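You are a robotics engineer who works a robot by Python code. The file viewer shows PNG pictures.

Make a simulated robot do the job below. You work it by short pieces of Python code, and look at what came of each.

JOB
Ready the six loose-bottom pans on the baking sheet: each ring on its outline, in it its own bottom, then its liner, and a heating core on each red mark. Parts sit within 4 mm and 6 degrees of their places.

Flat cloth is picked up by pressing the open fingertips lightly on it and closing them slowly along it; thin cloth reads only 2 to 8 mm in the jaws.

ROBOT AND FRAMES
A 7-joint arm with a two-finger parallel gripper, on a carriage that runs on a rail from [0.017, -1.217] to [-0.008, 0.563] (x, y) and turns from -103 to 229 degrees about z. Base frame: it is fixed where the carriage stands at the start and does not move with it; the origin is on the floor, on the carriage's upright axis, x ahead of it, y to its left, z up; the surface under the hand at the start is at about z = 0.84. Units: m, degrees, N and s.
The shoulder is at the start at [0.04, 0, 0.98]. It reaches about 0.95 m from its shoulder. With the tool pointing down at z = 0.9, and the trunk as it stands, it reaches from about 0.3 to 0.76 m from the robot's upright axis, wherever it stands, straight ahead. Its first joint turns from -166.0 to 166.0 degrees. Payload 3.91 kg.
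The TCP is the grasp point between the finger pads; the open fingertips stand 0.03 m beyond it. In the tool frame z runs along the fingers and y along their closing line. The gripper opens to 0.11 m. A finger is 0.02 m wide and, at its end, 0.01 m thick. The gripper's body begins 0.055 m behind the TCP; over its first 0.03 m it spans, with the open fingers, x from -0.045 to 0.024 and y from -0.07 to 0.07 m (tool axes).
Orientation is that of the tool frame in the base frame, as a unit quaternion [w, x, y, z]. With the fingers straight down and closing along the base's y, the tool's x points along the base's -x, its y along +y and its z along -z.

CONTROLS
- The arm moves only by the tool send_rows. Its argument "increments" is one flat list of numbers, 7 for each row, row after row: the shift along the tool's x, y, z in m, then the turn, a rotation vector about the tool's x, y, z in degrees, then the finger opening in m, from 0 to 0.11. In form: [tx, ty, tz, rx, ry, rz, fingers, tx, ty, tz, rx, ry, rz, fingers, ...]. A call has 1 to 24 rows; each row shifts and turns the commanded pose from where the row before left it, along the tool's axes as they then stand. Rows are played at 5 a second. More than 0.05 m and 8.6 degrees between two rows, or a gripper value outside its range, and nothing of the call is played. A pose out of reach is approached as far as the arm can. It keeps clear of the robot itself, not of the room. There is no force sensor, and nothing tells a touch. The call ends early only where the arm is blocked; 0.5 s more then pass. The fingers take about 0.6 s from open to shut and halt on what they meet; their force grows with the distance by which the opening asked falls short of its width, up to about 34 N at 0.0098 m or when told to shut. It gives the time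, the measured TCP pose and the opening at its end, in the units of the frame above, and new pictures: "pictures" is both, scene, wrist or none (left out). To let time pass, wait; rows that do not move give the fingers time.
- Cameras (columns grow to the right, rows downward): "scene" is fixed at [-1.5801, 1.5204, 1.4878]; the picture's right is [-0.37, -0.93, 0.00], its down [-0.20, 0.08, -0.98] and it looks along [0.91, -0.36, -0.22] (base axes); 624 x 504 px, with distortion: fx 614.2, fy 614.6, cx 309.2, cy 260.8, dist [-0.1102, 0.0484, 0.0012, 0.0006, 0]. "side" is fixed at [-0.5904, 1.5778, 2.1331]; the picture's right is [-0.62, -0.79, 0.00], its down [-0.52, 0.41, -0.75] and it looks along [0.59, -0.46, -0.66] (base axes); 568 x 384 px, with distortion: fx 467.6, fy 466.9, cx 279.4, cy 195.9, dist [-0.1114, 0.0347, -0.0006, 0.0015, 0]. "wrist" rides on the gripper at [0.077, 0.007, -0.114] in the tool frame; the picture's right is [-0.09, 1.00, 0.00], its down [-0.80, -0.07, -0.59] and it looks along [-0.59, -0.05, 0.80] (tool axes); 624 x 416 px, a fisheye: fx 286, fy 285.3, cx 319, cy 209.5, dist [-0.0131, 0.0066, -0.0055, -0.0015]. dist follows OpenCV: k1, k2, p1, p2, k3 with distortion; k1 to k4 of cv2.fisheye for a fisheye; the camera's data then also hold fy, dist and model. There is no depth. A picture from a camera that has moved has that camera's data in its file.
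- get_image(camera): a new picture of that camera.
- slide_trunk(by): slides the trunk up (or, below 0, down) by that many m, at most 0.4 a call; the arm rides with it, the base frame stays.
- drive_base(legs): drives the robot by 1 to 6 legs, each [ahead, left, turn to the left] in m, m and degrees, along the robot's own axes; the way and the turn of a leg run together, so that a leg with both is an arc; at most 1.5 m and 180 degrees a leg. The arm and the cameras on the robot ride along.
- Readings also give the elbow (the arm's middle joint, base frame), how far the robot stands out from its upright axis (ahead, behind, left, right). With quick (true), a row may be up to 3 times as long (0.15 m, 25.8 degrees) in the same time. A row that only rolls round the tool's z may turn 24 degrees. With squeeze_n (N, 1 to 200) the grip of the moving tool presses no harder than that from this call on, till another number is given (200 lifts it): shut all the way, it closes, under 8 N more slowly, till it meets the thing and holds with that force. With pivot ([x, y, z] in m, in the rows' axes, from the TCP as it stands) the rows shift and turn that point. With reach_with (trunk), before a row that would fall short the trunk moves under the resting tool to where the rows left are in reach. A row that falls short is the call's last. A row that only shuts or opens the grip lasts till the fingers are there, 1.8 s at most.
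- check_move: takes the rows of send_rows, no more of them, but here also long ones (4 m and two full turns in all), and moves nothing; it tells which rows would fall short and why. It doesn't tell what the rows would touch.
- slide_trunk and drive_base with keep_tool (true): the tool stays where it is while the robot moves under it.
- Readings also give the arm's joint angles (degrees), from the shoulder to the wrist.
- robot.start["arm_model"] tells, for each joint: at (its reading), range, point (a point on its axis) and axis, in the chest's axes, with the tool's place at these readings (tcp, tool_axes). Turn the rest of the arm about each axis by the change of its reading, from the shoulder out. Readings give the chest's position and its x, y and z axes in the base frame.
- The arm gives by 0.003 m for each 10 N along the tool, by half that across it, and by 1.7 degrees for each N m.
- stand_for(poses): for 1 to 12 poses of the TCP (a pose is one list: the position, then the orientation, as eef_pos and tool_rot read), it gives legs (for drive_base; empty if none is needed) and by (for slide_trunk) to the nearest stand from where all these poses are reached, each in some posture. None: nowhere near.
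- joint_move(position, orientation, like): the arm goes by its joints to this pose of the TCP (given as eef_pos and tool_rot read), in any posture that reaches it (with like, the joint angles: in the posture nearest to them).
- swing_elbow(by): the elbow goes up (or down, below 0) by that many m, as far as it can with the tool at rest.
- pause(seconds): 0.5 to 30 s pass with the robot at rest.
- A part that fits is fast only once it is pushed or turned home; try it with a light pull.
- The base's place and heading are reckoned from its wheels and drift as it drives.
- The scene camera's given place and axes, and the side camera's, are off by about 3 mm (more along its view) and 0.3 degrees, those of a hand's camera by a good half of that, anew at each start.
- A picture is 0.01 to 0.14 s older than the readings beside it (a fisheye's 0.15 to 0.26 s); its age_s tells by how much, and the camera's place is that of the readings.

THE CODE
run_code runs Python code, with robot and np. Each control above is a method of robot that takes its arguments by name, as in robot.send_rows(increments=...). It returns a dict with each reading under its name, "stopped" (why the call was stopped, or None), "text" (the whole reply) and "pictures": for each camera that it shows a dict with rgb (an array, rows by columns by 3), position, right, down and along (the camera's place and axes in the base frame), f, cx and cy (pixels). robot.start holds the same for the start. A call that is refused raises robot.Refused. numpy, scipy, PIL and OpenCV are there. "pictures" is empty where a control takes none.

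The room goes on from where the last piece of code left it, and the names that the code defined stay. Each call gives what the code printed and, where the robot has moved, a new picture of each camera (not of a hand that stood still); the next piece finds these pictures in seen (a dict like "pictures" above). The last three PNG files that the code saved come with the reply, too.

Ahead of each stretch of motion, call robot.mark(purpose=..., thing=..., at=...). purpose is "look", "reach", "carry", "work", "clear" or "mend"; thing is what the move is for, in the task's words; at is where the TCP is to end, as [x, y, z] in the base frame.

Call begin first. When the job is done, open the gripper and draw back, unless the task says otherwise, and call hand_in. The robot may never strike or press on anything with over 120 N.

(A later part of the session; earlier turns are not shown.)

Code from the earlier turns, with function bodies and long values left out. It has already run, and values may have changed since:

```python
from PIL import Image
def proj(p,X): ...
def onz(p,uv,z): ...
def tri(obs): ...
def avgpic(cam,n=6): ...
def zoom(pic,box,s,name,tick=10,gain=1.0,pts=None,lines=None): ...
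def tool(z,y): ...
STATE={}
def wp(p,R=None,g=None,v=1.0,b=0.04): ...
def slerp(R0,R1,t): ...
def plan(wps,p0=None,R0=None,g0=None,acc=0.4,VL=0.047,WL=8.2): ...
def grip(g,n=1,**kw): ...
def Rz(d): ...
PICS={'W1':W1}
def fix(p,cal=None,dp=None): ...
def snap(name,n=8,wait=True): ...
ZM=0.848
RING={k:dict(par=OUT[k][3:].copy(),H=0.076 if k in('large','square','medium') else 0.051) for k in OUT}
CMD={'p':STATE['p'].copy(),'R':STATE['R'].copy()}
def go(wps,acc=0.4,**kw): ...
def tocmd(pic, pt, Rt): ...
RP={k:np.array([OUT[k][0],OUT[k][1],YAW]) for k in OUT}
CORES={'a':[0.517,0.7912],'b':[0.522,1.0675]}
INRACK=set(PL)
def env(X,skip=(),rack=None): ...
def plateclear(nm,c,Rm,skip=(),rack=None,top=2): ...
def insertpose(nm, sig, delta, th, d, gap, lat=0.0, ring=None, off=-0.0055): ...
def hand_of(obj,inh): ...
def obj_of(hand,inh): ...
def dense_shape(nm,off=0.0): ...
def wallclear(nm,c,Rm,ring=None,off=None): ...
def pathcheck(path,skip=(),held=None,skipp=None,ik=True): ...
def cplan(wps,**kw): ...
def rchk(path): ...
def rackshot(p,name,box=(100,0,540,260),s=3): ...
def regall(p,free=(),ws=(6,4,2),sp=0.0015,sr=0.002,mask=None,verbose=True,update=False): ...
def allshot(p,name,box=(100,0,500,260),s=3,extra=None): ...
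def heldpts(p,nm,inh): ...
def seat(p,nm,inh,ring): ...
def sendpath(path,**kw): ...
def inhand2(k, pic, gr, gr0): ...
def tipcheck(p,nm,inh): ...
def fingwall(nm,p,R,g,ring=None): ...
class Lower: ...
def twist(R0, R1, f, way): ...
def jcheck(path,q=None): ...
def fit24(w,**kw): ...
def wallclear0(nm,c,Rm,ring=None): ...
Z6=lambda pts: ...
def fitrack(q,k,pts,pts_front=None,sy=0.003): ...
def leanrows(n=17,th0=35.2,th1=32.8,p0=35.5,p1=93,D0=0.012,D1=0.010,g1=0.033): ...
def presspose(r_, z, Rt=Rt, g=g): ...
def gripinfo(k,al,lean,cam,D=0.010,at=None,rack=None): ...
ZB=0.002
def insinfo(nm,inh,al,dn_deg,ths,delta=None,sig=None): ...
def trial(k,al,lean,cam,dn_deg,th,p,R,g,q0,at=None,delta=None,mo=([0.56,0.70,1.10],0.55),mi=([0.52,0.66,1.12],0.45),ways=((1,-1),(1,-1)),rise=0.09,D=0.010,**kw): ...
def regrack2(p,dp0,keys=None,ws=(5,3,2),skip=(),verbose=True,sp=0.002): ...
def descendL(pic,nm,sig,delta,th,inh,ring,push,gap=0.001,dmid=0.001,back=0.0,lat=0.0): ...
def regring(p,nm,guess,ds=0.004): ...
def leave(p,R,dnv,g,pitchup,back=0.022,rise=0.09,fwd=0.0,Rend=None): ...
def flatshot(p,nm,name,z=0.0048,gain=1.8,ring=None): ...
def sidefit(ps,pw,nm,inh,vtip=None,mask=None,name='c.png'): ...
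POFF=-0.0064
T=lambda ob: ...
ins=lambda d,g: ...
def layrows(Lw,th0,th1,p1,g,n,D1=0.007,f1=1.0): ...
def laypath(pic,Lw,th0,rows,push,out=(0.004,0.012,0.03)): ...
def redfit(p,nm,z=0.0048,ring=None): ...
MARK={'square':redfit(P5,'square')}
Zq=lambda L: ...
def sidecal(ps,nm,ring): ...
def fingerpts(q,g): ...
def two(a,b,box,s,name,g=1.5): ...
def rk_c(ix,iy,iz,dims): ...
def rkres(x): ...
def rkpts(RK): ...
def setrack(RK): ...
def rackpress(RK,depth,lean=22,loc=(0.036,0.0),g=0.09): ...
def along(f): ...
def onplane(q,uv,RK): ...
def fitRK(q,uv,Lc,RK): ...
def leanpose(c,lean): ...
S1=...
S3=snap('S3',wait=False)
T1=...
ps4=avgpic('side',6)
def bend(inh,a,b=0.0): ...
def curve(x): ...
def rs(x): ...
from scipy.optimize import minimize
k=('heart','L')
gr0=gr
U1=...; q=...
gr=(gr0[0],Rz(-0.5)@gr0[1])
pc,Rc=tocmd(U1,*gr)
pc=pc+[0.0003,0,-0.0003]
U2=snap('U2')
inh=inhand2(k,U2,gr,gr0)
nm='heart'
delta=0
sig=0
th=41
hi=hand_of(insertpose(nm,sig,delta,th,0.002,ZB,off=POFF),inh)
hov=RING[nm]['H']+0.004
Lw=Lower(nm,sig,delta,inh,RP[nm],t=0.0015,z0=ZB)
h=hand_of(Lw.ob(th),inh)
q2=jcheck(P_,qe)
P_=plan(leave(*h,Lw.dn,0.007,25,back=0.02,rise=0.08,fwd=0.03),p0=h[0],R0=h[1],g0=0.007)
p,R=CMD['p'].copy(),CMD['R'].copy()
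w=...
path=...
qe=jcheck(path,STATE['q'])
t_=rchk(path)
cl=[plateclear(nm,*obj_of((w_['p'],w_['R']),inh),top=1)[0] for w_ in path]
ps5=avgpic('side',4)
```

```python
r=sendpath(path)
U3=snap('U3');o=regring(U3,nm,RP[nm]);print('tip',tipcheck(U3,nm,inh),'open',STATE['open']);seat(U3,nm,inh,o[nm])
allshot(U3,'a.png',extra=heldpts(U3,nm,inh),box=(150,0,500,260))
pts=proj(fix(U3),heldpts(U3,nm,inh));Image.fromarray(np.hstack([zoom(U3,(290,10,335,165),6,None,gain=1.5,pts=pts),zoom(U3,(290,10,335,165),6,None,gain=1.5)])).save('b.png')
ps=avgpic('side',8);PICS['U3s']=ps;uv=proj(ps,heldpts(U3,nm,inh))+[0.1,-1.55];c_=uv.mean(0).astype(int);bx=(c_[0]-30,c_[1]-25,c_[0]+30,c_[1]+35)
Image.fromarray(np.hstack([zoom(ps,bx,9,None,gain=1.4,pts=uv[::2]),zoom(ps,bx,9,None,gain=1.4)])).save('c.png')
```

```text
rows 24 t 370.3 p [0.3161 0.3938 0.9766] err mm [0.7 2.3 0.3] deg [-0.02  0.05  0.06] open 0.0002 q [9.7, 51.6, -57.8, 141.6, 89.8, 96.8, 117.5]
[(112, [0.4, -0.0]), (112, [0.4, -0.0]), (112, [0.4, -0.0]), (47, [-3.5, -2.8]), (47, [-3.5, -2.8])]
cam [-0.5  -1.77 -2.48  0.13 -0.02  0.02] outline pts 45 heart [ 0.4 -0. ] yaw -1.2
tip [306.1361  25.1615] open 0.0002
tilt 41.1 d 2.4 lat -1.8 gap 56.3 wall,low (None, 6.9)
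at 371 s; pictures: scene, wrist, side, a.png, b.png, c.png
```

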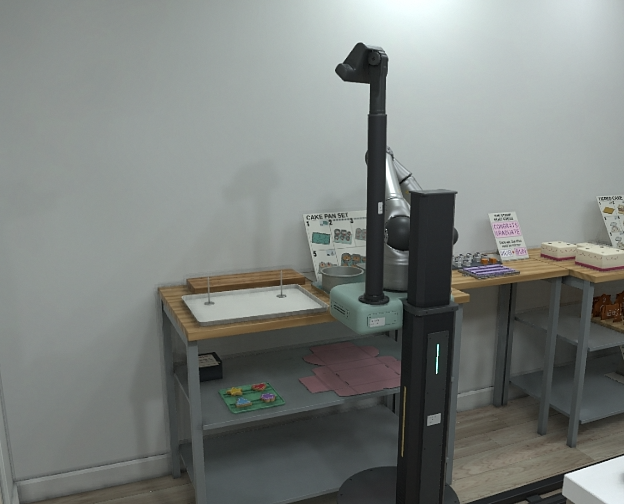

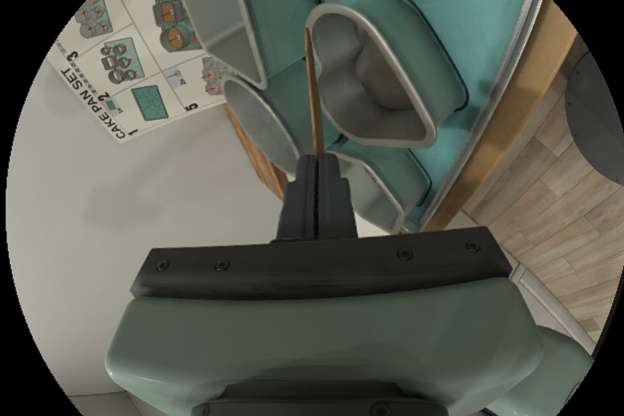

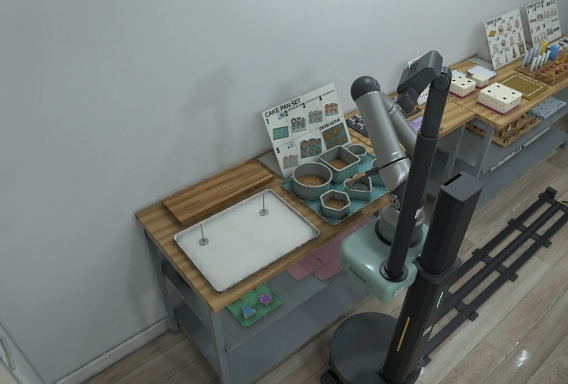

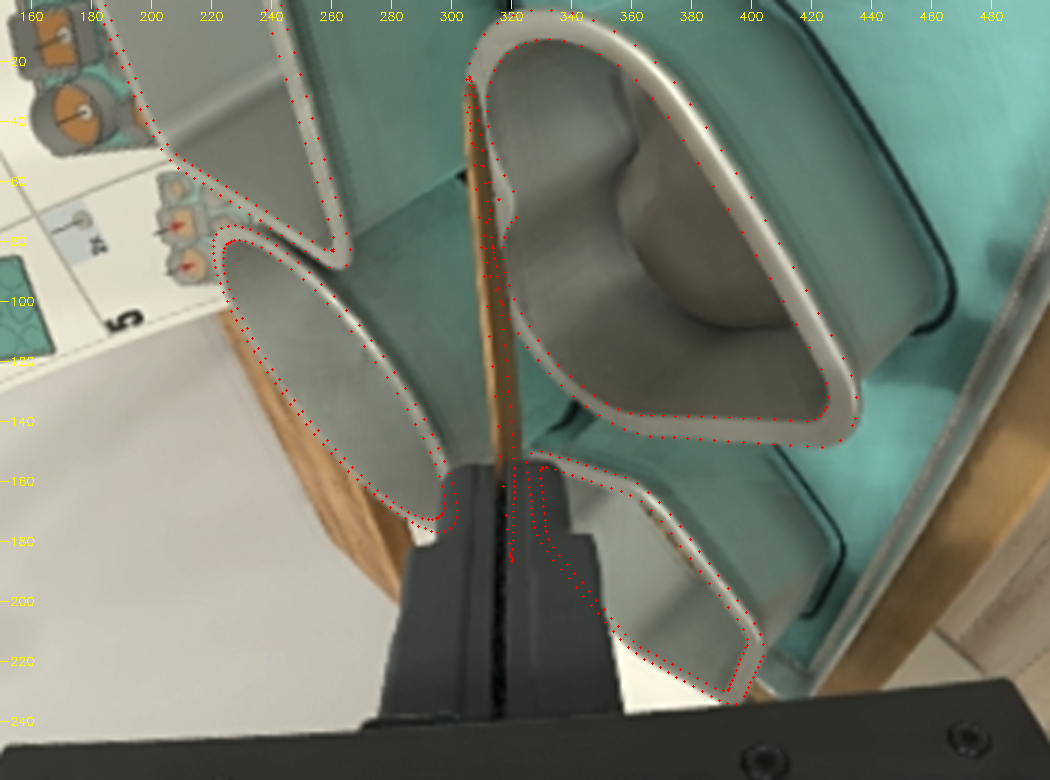

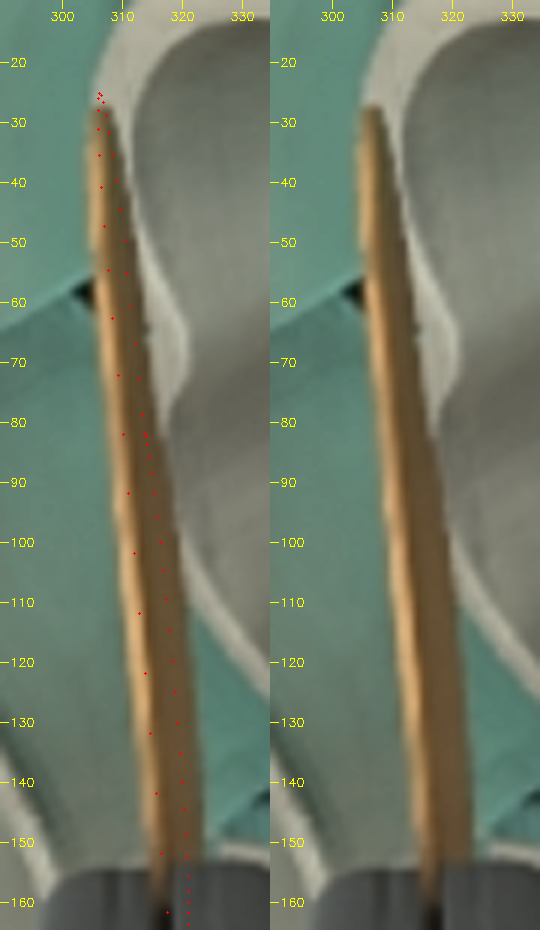

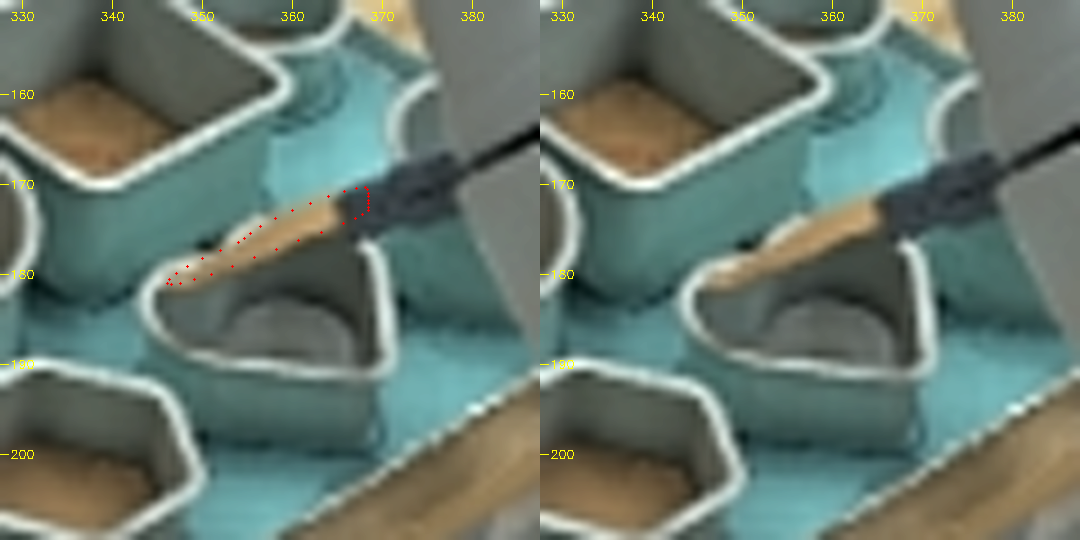

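```python
q=fix(U3);obsn=[(305.5,40),(307.0,60),(309.0,80),(310.7,100),(312.7,120),(314.3,140)];obsf=[(309.3,40),(312.5,60),(319.0,100),(321.0,120),(322.3,140)]
P2d=dense_shape(nm,POFF)
def rs(x):
    uv,_=curve(x);i0=uv[:,1].argmin();r=[]
    for (u_,v_),sg in [(a,-1) for a in obsn]+[(a,1) for a in obsf]:
        m=abs(uv[:,1]-v_)<0.5;r.append(((uv[m,0].min() if sg<0 else uv[m,0].max())-u_))
    return np.r_[r,(uv[i0,1]-27.2)]
s=minimize(lambda x:(rs(x*[1,1,0.001])**2).sum(),[-0.8,-0.5,-1.0],method='Nelder-Mead');xb=s.x*[1,1,0.001];print(xb,rs(xb).round(1));inhb=curve(xb)[1];seat(U3,nm,inhb,o[nm])
ring=o[nm].copy();RP[nm]=ring.copy();th=41.5
for d in (-0.002,0,0.002,0.004): print(d,[wallclear(nm,*insertpose(nm,0,0,th,d,g_,ring=ring,off=POFF),ring=ring)[0] for g_ in (0.045,0.035,0.025,0.015,0.003)])
path=cplan(descendL(U3,nm,sig,delta,th,inhb,ring,-0.0015,gap=0.001,dmid=0.0));pathcheck(path);jcheck(path,STATE['q'])
```

```text
[-1.504  -0.5306 -0.0013] [ 0.1 -0.2 -0.3 -0.1 -0.3 -0.   0.6  0.2 -0.4 -0.2  0.  -0. ]
tilt 42.1 d 1.4 lat -0.7 gap 55.3 wall,low (None, 8.9)
-0.002 [7.97, 3.11, 1.93, 1.93, 1.93]
0 [6.62, 2.74, 2.02, 2.02, 2.02]
0.002 [5.21, 2.14, 1.89, 1.89, 1.89]
0.004 [3.66, 1.51, 1.5, 1.5, 1.5]
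dmax 4.5
rows 6 max reach 0.326 min 0.314 hand [('ring heart', 10.7, 5, 'finger'), ('ring medium', 31.9, 5, 'body'), ('chest', 43.4, 1, 'body'), ('sheet', 45.0, 5, 'body')]
   q end [ 15.  60. -50. 140.  97.  98. 112.] margins [149.  58.  91.   5.  67.  17.  56.] max step 2.0 err 0.0000 arm (120, 'ring medium') elbow end [0.36 0.45 1.31]
at 371 s; pictures: none, as the robot has not moved
```

```python
robot.mark(purpose='carry',thing='heart liner',at=list(path[-1]['p']))
r=sendpath(path)
U4=snap('U4');o=regring(U4,nm,ring);seat(U4,nm,inhb,o[nm]);q=fix(U4);print(fingwall(nm,q['t'],q['R'],0.007,o[nm]))
allshot(U4,'a.png',extra=heldpts(U4,nm,inhb),box=(200,0,520,260))
Lw=Lower(nm,sig,delta,inhb,o[nm],t=0.0015,z0=ZB)
w=leave(CMD['p'],CMD['R'],Lw.dn,0.007,25,back=0.02,rise=0.085,fwd=0.03);path=cplan(w,g0=0.007);pathcheck(path);jcheck(path,STATE['q'])
```

```text
rows 6 t 372.3 p [0.3171 0.393  0.9239] err mm [0.8 0.2 1.5] deg [-0.23 -0.16  0.02] open 0.0002 q [17.0, 57.7, -47.1, 139.7, 95.6, 95.1, 111.4]
[(84, [1.6, 1.7]), (84, [1.6, 1.7]), (84, [1.6, 1.7]), (84, [1.6, 1.7]), (84, [1.6, 1.7])]
cam [ 0.05 -1.95 -0.9  -0.07 -0.02 -0.1 ] outline pts 42 heart [1.6 1.7] yaw -0.9
tilt 41.2 d 2.2 lat -1.8 gap 3.3 wall,low (0.13, 6.9)
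5.5
rows 6 max reach 0.369 min 0.325 hand [('ring heart', 7.0, 0, 'finger'), ('ring medium', 42.8, 0, 'body'), ('sheet', 44.9, 0, 'finger'), ('chest', 48.1, 1, 'body')]
   q end [ -7.  43. -71. 132.  73.  85. 155.] margins [147.  61.  76.   7.  71.  21.  17.] max step 13.0 err 0.0002 arm (129, 'ring medium') elbow end [0.3  0.56 1.41]
at 373 s; pictures: scene, wrist, side, a.png
```

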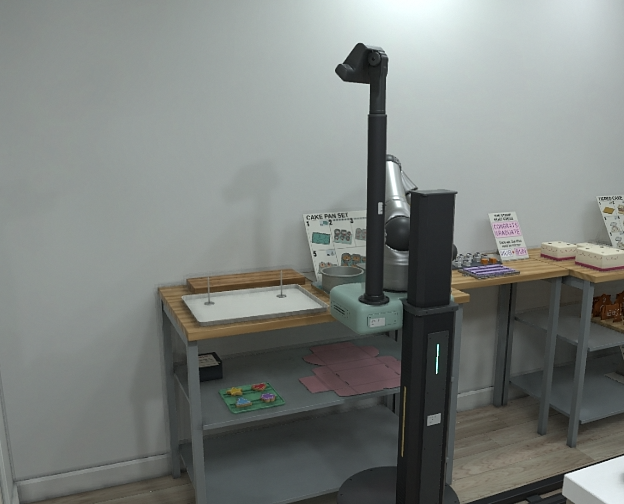

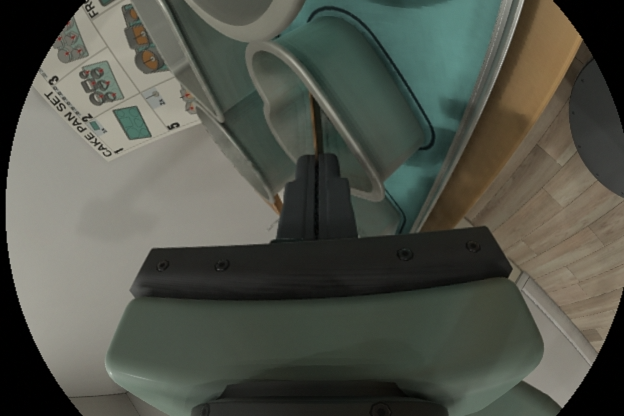

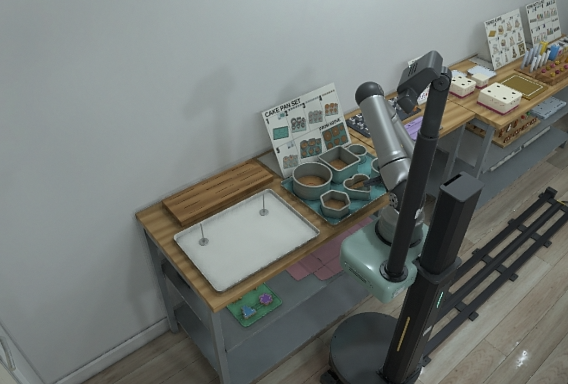

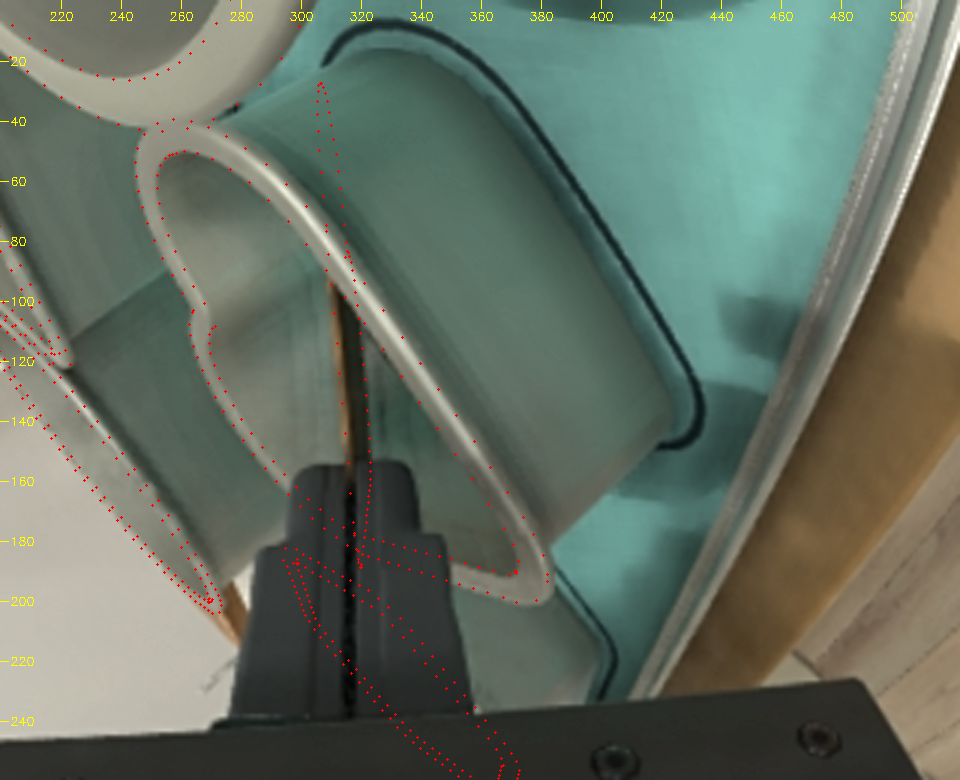

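```python
r=go([wp(CMD['p']+[-0.0012,-0.0033,-0.0008],CMD['R'],0.0,v=0.05)])
U5=snap('U5');o=regring(U5,nm,o[nm]+[0,-0.001,0]);seat(U5,nm,inhb,o[nm]);q=fix(U5);print(fingwall(nm,q['t'],q['R'],0.007,o[nm]))
```

```text
rows 2 t 373.3 p [0.3157 0.39   0.9223] err mm [0.4 0.4 0.3] deg [-0.11 -0.23  0.11] open 0.0002 q [17.5, 58.0, -47.1, 139.3, 95.2, 95.3, 111.2]
[(82, [1.7, -0.0]), (81, [1.7, -0.0]), (81, [1.7, -0.0]), (81, [1.7, -0.0]), (33, [1.7, -5.0])]
cam [-0.13 -2.86 -1.51 -0.08  0.03 -0.08] outline pts 42 heart [ 1.7 -0. ] yaw -0.9
tilt 41.1 d 0.9 lat -3.0 gap 2.9 wall,low (-0.99, 7.9)
4.0
at 374 s; pictures: scene, wrist, side
```

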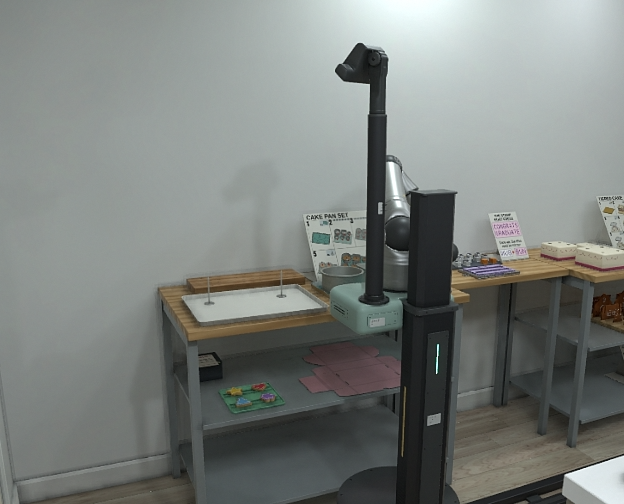

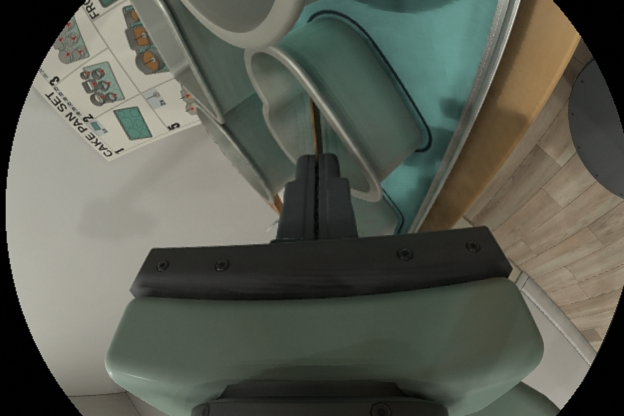

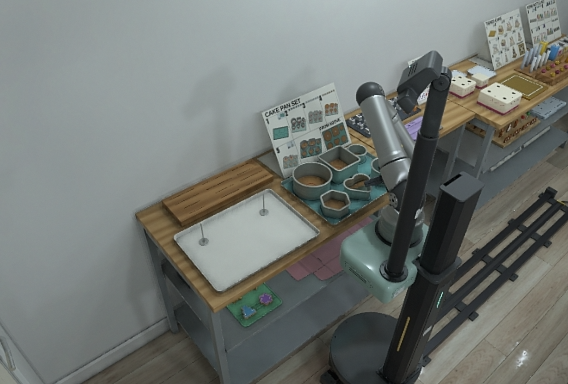

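```python
w=leave(CMD['p'],CMD['R'],Lw.dn,0.007,25,back=0.02,rise=0.085,fwd=0.03);path=cplan(w,g0=0.007)
robot.mark(purpose='clear',thing='heart liner',at=list(path[-1]['p']))
grip(0.007);r=sendpath(path)
U6=snap('U6');o=regring(U6,nm,o[nm]);flatshot(U6,nm,'a.png')
```

```text
grip 0.007 -> 0.0062 t 374.4 p [0.3161 0.3884 0.9212] None
rows 6 t 376.1 p [0.3421 0.3786 1.0243] err mm [ 1.2 -1.2 -0.8] deg [ 0.18  0.13 -0.23] open 0.0061 q [-6.3, 43.4, -70.3, 131.7, 73.0, 85.4, 154.9]
[(125, [1.5, -0.4]), (124, [1.5, -0.4]), (124, [1.5, -0.4]), (124, [1.5, -0.4]), (124, [1.5, -0.4])]
cam [ 0.5  -2.5  -0.63  0.09  0.01  0.09] outline pts 54 heart [ 1.5 -0.4] yaw -1.6
at 377 s; pictures: scene, wrist, side, a.png
```

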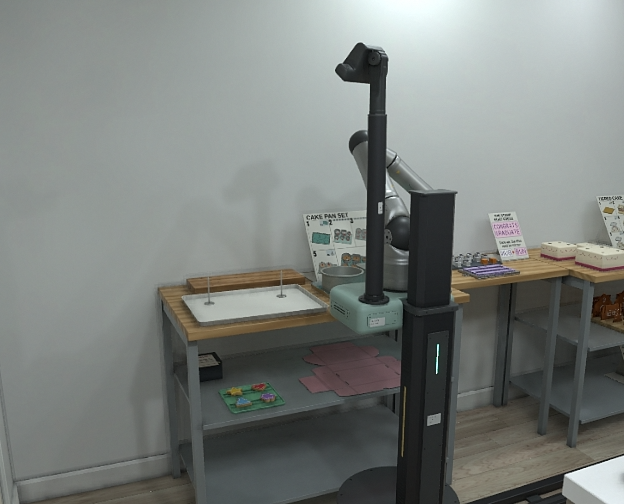

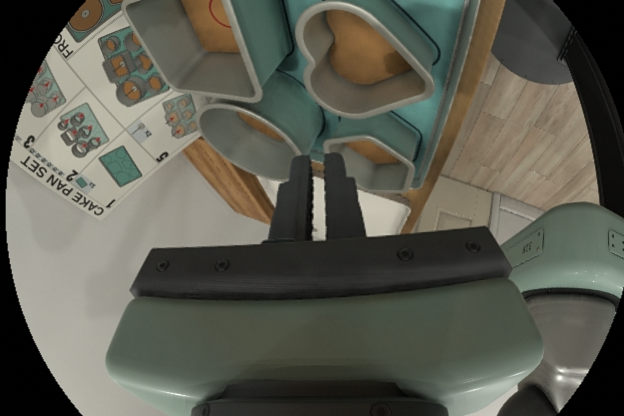

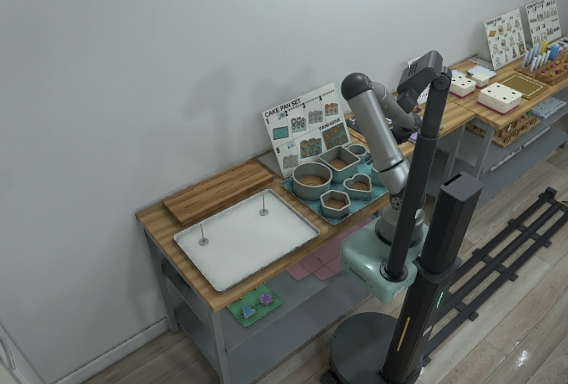

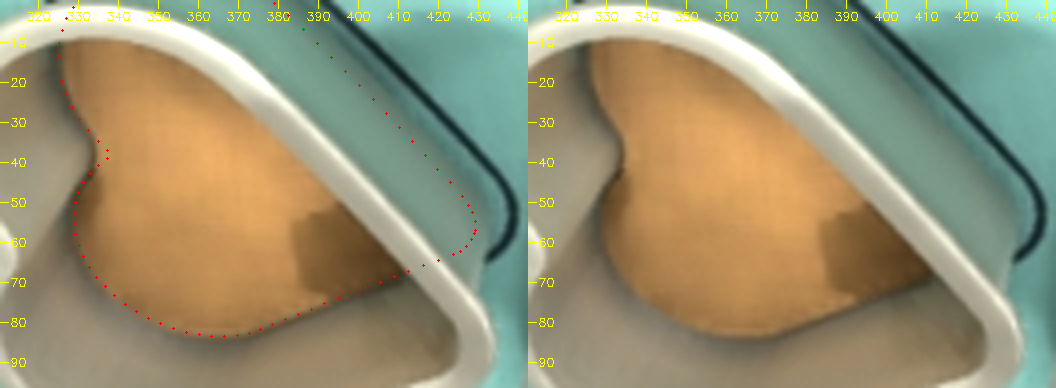

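```python
def shot(p,c,name=None,r=45,s=5):
    uv=proj(fix(p),np.array([[*c,0.842],[*c,0.944]]));lo=np.clip(uv.min(0)-25,0,None).astype(int);hi_=np.minimum(uv.max(0)+25,[624,416]).astype(int);print(lo,hi_);im=zoom(p,(*lo,*hi_),s,None,gain=1.0,pts=uv);out=np.zeros((900,760,3),np.uint8);out[:im.shape[0],:im.shape[1]]=im[:900,:760];return out
Image.fromarray(np.hstack([shot(T1,CORES['a']),shot(U2,CORES['a'])])).save('a.png');Image.fromarray(np.hstack([shot(S1,CORES['b']),shot(S3,CORES['b'])])).save('b.png')
```

```text
[14 57] [131 142]
[15  8] [133 169]
[421 113] [499 257]
[420  85] [500 221]
at 377 s; pictures: a.png, b.png
```

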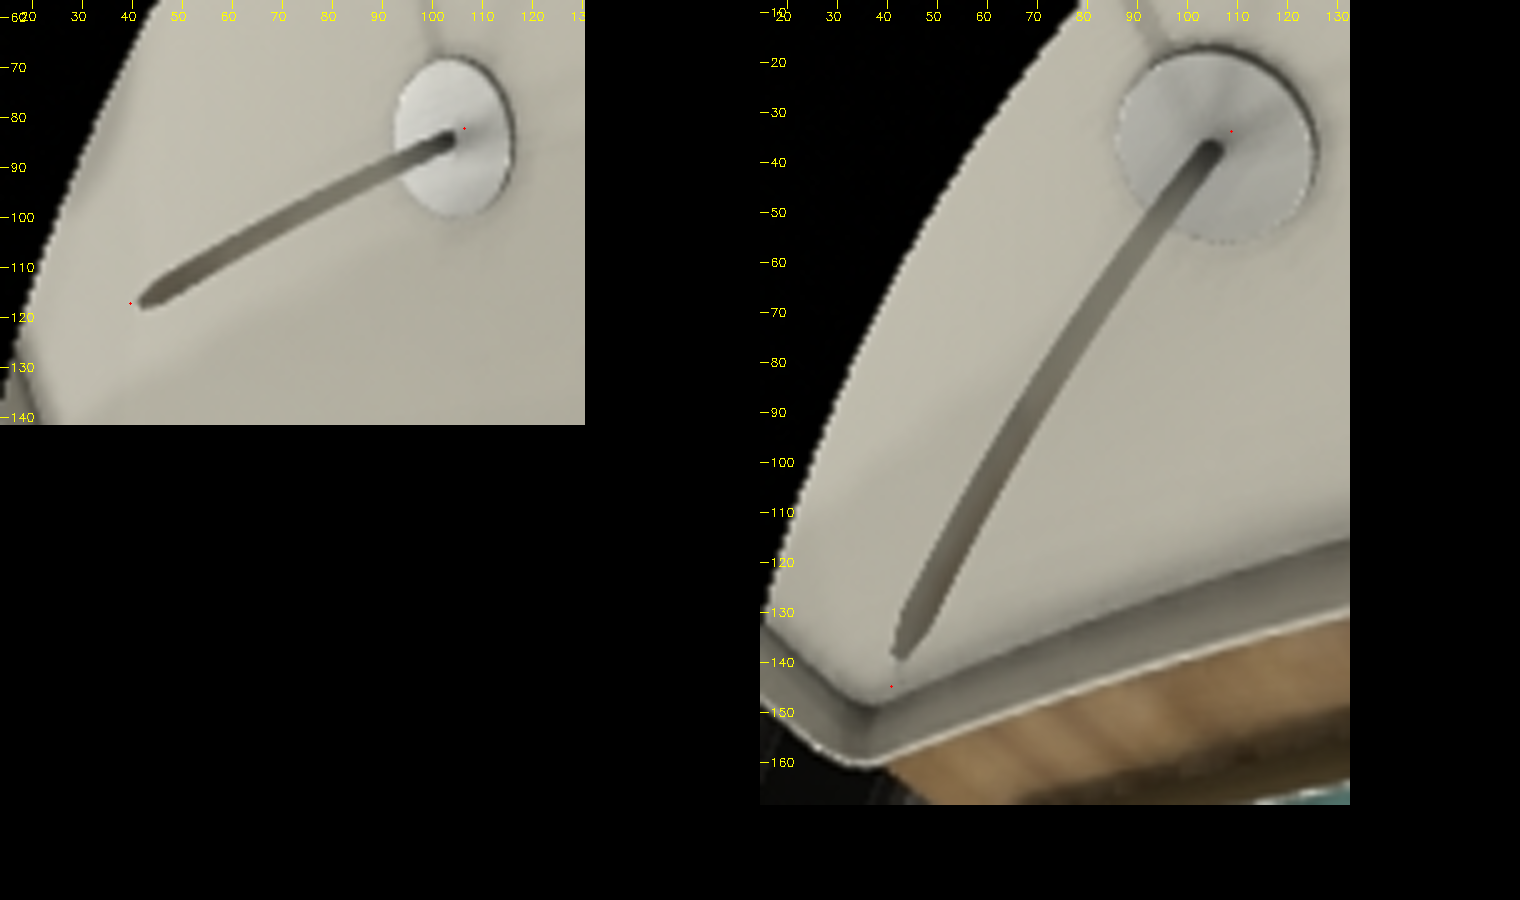

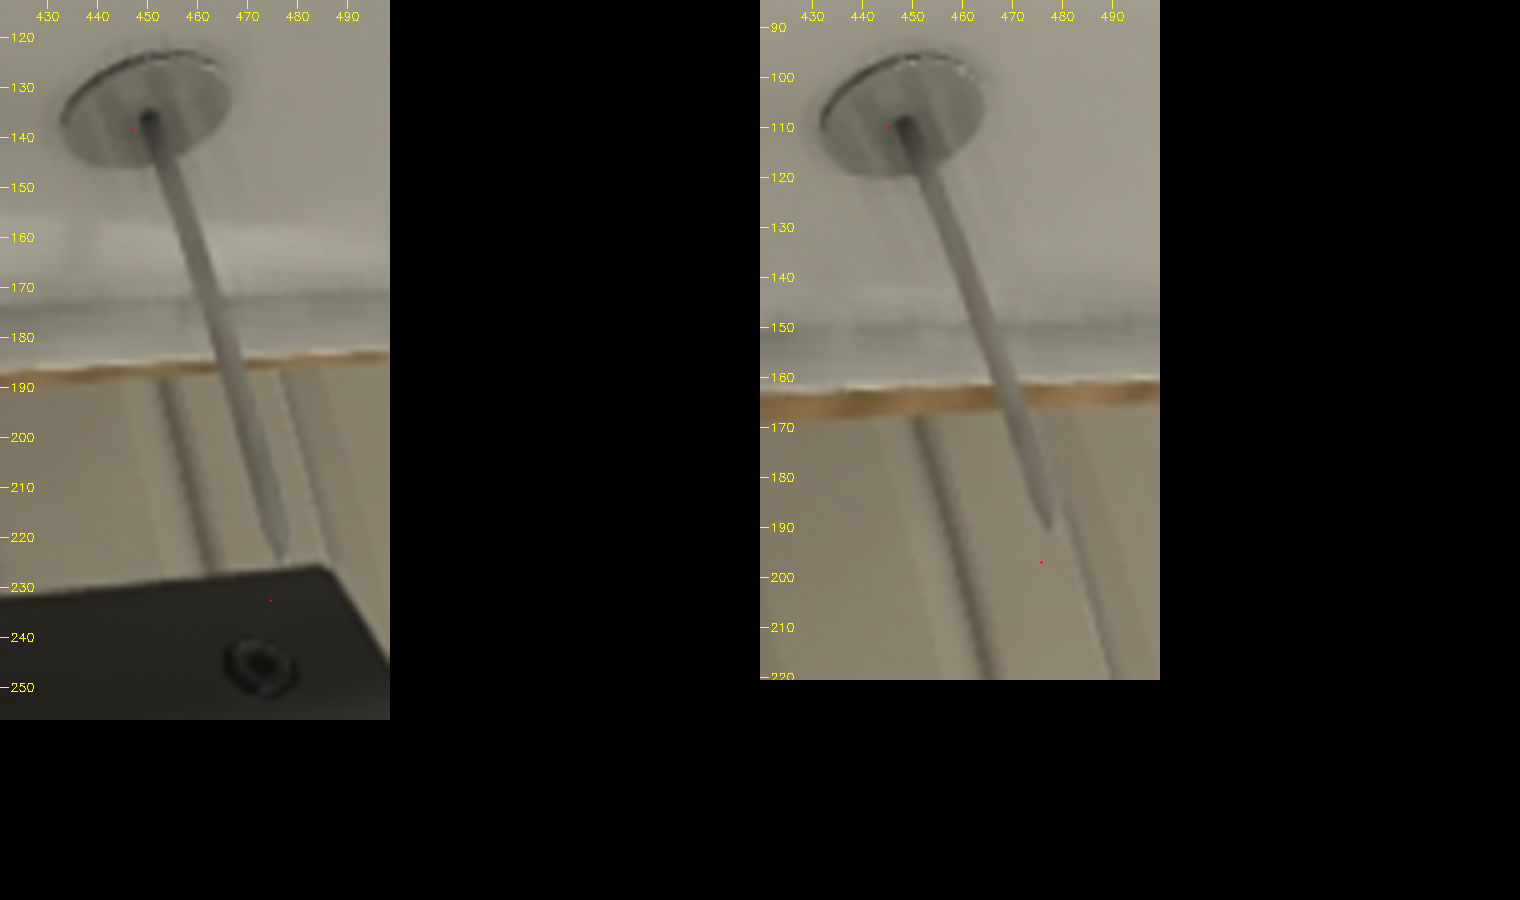

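```python
print('a base',onz(fix(T1),(103.0,84.4),0.8415),onz(fix(U2),(104.9,37.2),0.8415),'tip',tri([(fix(T1),(41.8,117.5)),(fix(U2),(42.3,139.5))]))
print('b base',onz(fix(S1),(450.4,135.8),0.8415),onz(fix(S3),(448.3,108.8),0.8415),'tip',tri([(fix(S1),(477.6,225.5)),(fix(S3),(478.0,191.3))]))
ca=(onz(fix(T1),(103.0,84.4),0.8415)+onz(fix(U2),(104.9,37.2),0.8415))[:2]/2;cb=(onz(fix(S1),(450.4,135.8),0.8415)+onz(fix(S3),(448.3,108.8),0.8415))[:2]/2
def tipz(p,c,uv): 
    zz=np.linspace(0.92,0.96,400);U=proj(fix(p),np.c_[np.tile(c,(400,1)),zz]);return zz[np.linalg.norm(U-uv,axis=1).argmin()]
print(tipz(T1,ca,(41.8,117.5)),tipz(U2,ca,(42.3,139.5)),tipz(S1,cb,(477.6,225.5)),tipz(S3,cb,(478,191.3)))
print('disc r',np.linalg.norm(onz(fix(U2),(86,33),0.8415)-onz(fix(U2),(125,41),0.8415))/2)
CORES['a']=tuple(ca);CORES['b']=tuple(cb)
def Rdown(az): a=np.radians(az);return tool([0,0,-1],[np.cos(a),np.sin(a),0])
for az in (-90,-60,-30):
    Rg=Rdown(az);p,R=CMD['p'].copy(),CMD['R'].copy();print('AZ',az,twist(R,Rg,1,1)[1],twist(R,Rg,1,-1)[1])
    W=[wp(p+[0.04,0.1,0.02],slerp(R,Rg,0.3),0.02,b=0.06),wp([*ca,1.03],Rg,0.025,b=0.03),wp([*ca,0.94],Rg,0.025),wp([*ca,1.06],Rg,0.0),wp([*MARK['square'],1.06],Rg,0.0),wp([*MARK['square'],0.945],Rg,0.0),wp([*MARK['square'],1.03],Rg,0.025),wp([*cb,1.03],Rg,0.025),wp([*cb,0.94],Rg,0.025),wp([*cb,1.06],Rg,0),wp([*MARK['large'],1.06],Rg,0),wp([*MARK['large'],0.945],Rg,0)]
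    P_=plan(W,p0=p,R0=R,g0=0.007);pathcheck(P_,skip=('corea','coreb'));jcheck(P_,STATE['q'])
```

```text
a base [0.5107 0.7903 0.8415] [0.5115 0.7899 0.8415] tip (array([0.5119, 0.7896, 0.9381]), [array([-0.,  0.]), array([ 0., -0.])])
b base [0.519  1.0641 0.8415] [0.5187 1.0659 0.8415] tip (array([0.5133, 1.0742, 0.9356]), [array([-0.2,  0. ]), array([ 0.2, -0. ])])
0.9377443609022557 0.9379448621553885 0.938546365914787 0.939749373433584
disc r 0.018453969389361776
AZ -90 84 -276
rows 59 max reach 0.704 min 0.363 hand [('ring square', 56.7, 25, 'finger'), ('ring large', 61.6, 58, 'finger'), ('table', 76.0, 58, 'finger'), ('ring small', 87.2, 25, 'finger')]
   q end [-51.  93. -94. 112.  92.  95. 120.] margins [89. 25. 41. 14. 72.  9.  0.] max step 16.0 err 0.1232 arm (170, 'ring large') elbow end [0.3  0.84 1.12]
AZ -60 114 -246
rows 62 max reach 0.704 min 0.368 hand [('ring square', 51.8, 28, 'finger'), ('ring large', 61.7, 61, 'finger'), ('table', 76.0, 61, 'finger'), ('ring small', 82.4, 28, 'finger')]
   q end [-46.  62. -69. 112.  69.  62.  95.] margins [89. 41. 66. 15. 92. 26.  0.] max step 12.0 err 0.0051 arm (170, 'coreb') elbow end [0.29 0.79 1.31]
AZ -30 144 -216
rows 66 max reach 0.704 min 0.371 hand [('ring square', 55.9, 32, 'finger'), ('ring large', 61.6, 65, 'finger'), ('table', 76.0, 65, 'finger'), ('ring small', 89.5, 32, 'finger')]
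   q end [-35.  47. -50. 112.  51.  46.  76.] margins [96. 48. 75. 15. 92. 30. 19.] max step 12.0 err 0.0002 arm (173, 'corea') elbow end [0.29 0.71 1.38]
at 377 s; pictures: none, as the robot has not moved
```

```python
Ra_=Rdown(-60);p,R=CMD['p'].copy(),CMD['R'].copy()
w=[wp([0.45,0.62,1.04],twist(R,Ra_,0.65,1)[0],0.02,b=0.1),wp([ca[0]-0.002,ca[1]-0.01,1.025],Ra_,0.025,b=0.03),wp([*ca,0.988],Ra_,0.025,v=0.6)]
path=fit24(w);pathcheck(path);jcheck(path,STATE['q']);t_=rchk(path);print(t_)
def corepts(c,z0,H=0.098):
    a=np.linspace(0,2*np.pi,40,endpoint=False);return np.vstack([np.c_[c[0]+0.0187*np.cos(a),c[1]+0.0187*np.sin(a),np.full(40,z0)],np.c_[np.tile(c[:2],(15,1)),z0+np.linspace(0,H-0.0015,15)]])
if 'every row is in reach' in t_:
    robot.mark(purpose='reach',thing='heating core',at=[*ca,0.935])
    r=sendpath(path)
    V1=snap('V1');V1['dp']=np.array([0,0,-0.002,0,0,0]);zoom(V1,(260,60,380,220),6,'a.png',gain=1.0,pts=proj(fix(V1),corepts(ca,0.8415)))
```

```text
rows 18 max reach 0.533 min 0.371 hand [('corea', 14.5, 17, 'finger'), ('ring large', 83.1, 7, 'finger'), ('ring heart', 100.6, 0, 'finger'), ('ring medium', 103.6, 0, 'finger')]
   q end [-65.  53. -60. 100.  53.  60. 137.] margins [98. 65. 74. 15. 92. 31. 18.] max step 6.0 err 0.0002 arm (191, 'corea') elbow end [0.19 0.84 1.35]
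every row is in reach
rows 18 t 380.6 p [0.5113 0.7882 0.9873] err mm [ 0.2 -1.9 -0.7] deg [0.05 0.25 0.13] open 0.0245 q [-65.1, 52.8, -59.7, 100.3, 52.7, 60.0, 136.1]
at 381 s; pictures: scene, wrist, side, a.png
```

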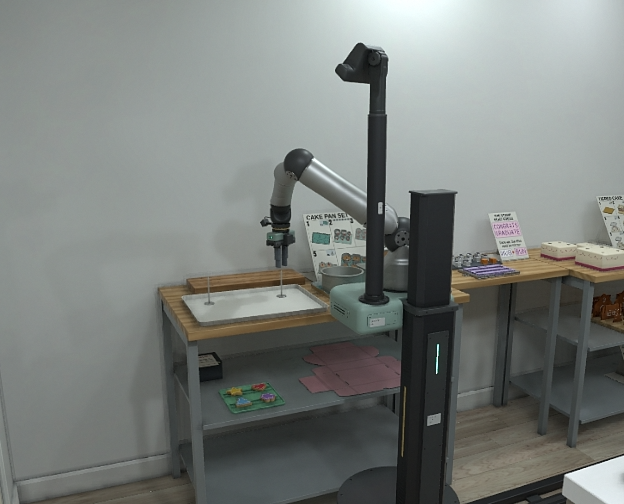

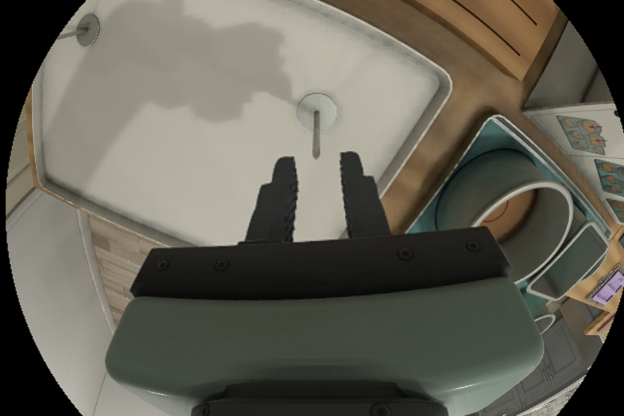

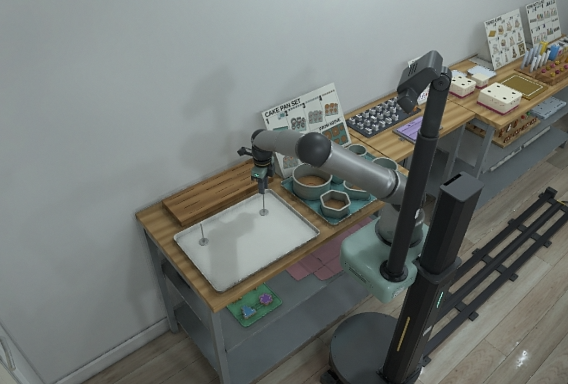

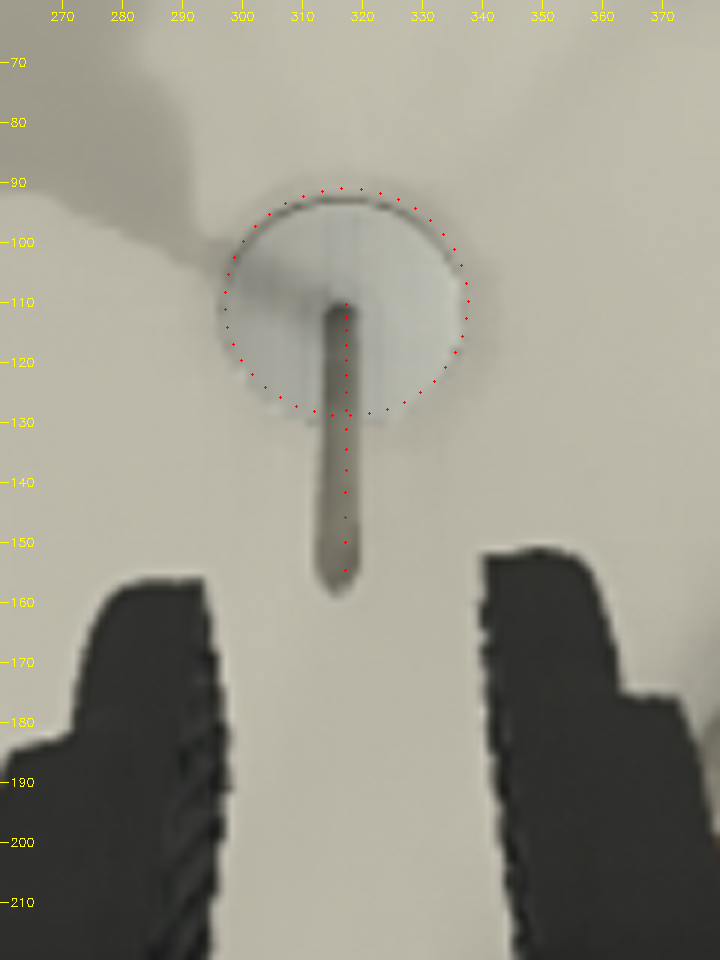

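```python
q=fix(V1);c=onz(q,(316.5,112.0),0.8415);print(c,ca)
pc,Rc=tocmd(V1,np.r_[c[:2],0.935]+Ra_[:,1]*0.0008,Ra_)
r=go([wp(pc+[0,0,0.03],Rc,0.025,v=0.6,b=0.01),wp(pc,Rc,0.02,v=0.6)]);grip(0.0,squeeze_n=20)
V2=snap('V2');V2['dp']=V1['dp'].copy();q=fix(V2);print(q['t'])
zoom(V2,(260,60,380,220),6,'a.png',gain=1.0,pts=proj(q,corepts(c,0.8415)))
```

```text
[0.5092 0.79   0.8415] [0.5111 0.7901]
rows 3 t 382.1 p [0.5116 0.7899 0.9371] err mm [ 1.6 -0.2  0.1] deg [0.08 0.28 0.12] open 0.0192 q [-62.8, 56.6, -55.1, 100.8, 56.6, 55.3, 134.0]
grip 0.0 -> 0.0045 t 382.8 p [0.5115 0.7899 0.9372] None
[0.5113 0.7901 0.9355]
at 383 s; pictures: scene, wrist, side, a.png
```

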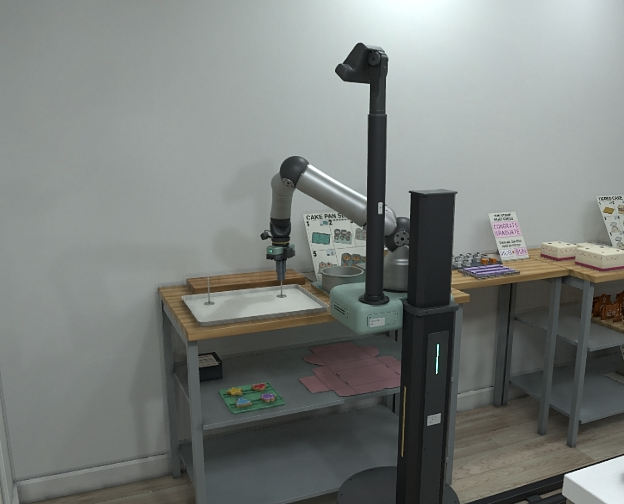

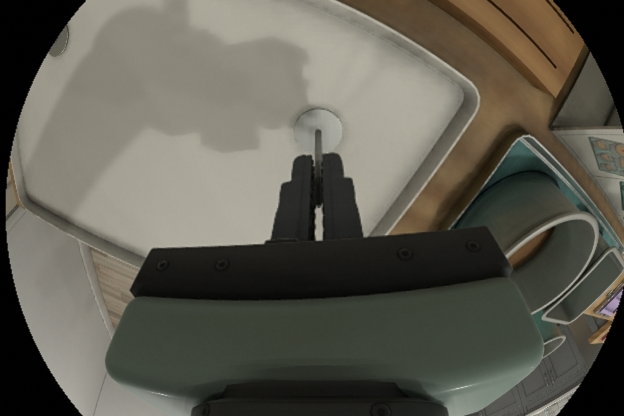

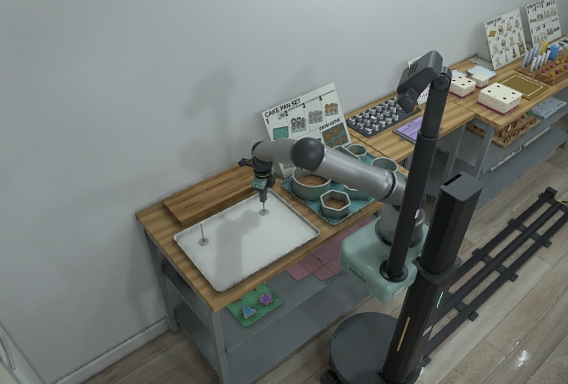

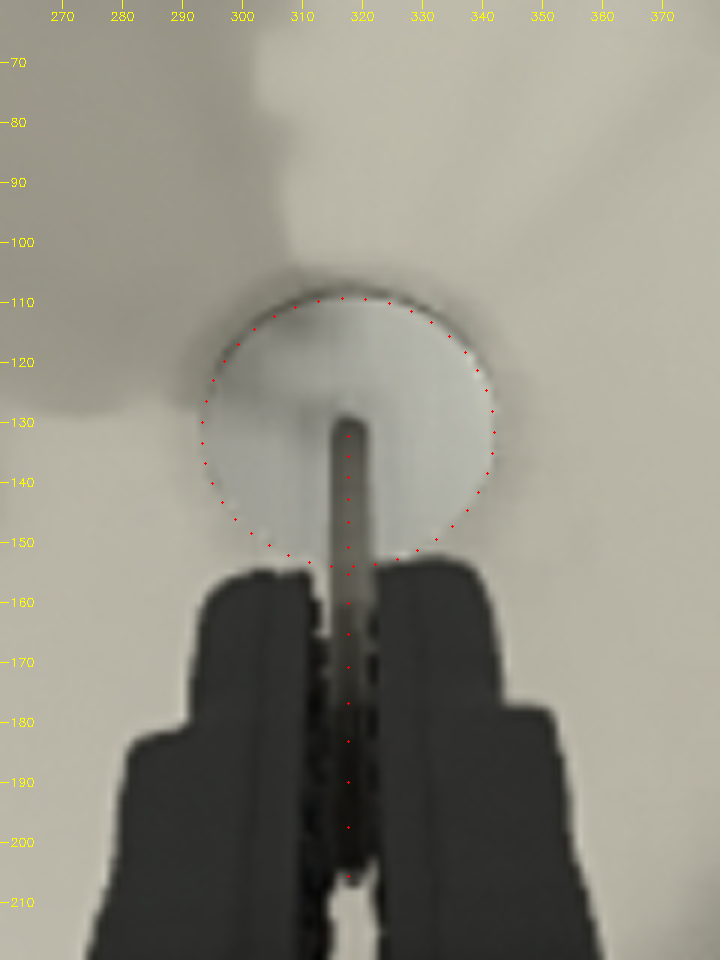

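```python
cb0=onz(q,(317.8,131.7),0.8415);inC=q['R'].T@(cb0-q['t']);print(inC)
def corehand(c,z,R): return np.r_[c[:2],z]-R@inC
ZC=ZM+0.0048+0.0017
tg=corehand(MARK['square'],ZC+0.012,Ra_);p=CMD['p'].copy()
w=[wp(p+[0,0,0.03],Ra_,0.0,v=0.6,b=0.01),wp(p+[0,-0.02,0.125],Ra_,0.0,b=0.05),wp([tg[0],tg[1]+0.01,1.06],Ra_,0.0,b=0.035),wp(tg+[0,0,0.04],Ra_,0.0,v=0.7,b=0.01),wp(tg,Ra_,0.0,v=0.5)]
path=fit24(w);pathcheck(path,skip=('corea',));jcheck(path,STATE['q']);t_=rchk(path);print(t_)
def coreclear(path,skip=()): return [min((round(float(d.min())*1e3,1),k_) for k_,d in env(corepts(w_['p']+w_['R']@inC,(w_['p']+w_['R']@inC)[2]-0.002),skip).items()) for w_ in path]
cl=coreclear(path,('corea','table'));print(cl)
if 'every row is in reach' in t_ and min(c_[0] for c_ in cl)>15:
    robot.mark(purpose='carry',thing='heating core',at=list(corehand(MARK['square'],ZC,Ra_)))
    r=sendpath(path)
    V3=snap('V3');o=regall(V3,free=['square','heart','medium'],ws=(6,4,3,2));q=fix(V3);cc=q['t']+q['R']@inC;print('core at',cc,'mark',MARK['square'])
    a=np.linspace(0,2*np.pi,60,endpoint=False);zoom(V3,(270,80,370,180),9,'a.png',gain=1.3,pts=proj(q,np.vstack([corepts(cc,cc[2])[:41],np.c_[MARK['square'][0]+0.0224*np.cos(a),MARK['square'][1]+0.0224*np.sin(a),np.full(60,ZM+0.0048)]])))
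```

```text
[-0.0012 -0.0005  0.094 ]
rows 16 max reach 0.533 min 0.502 hand [('ring square', 48.3, 15, 'finger'), ('ring large', 68.7, 15, 'finger'), ('ring small', 78.0, 15, 'finger'), ('table', 83.4, 0, 'finger')]
   q end [-17.  53. -54. 102.  53.  55.  90.] margins [ 98.  63.  80.  40. 109.  50.  35.] max step 7.0 err 0.0002 arm (155, 'corea') elbow end [0.34 0.63 1.35]
every row is in reach
[(63.2, 'tray'), (63.1, 'tray'), (65.5, 'tray'), (86.3, 'tray'), (102.7, 'tray'), (73.6, 'ring large'), (49.1, 'ring large'), (47.6, 'ring large'), (57.7, 'ring large'), (58.0, 'ring large'), (46.9, 'ring large'), (46.7, 'ring square'), (46.7, 'ring square'), (41.8, 'ring square'), (44.3, 'ring square'), (44.3, 'ring square'), (44.3, 'ring square')]
rows 16 t 387.0 p [0.5216 0.3774 0.9526] err mm [-1.7  0.2 -0.7] deg [0.08 0.14 0.13] open 0.004 q [-16.8, 53.5, -54.5, 102.0, 53.3, 54.6, 89.5]
cam [ 1.45 -1.17 -0.8   0.05  0.22 -0.07] outline pts 30 med 0.38
   [('large', -0.2, -1.0, -0.0), ('square', 0.8, 1.1, -1.1), ('small', 1.5, 0.1, -0.0), ('hex', 0.9, 0.9, 0.1)]
core at [0.5221 0.3781 0.859 ] mark [0.522 0.377]
at 388 s; pictures: scene, wrist, side, a.png
```

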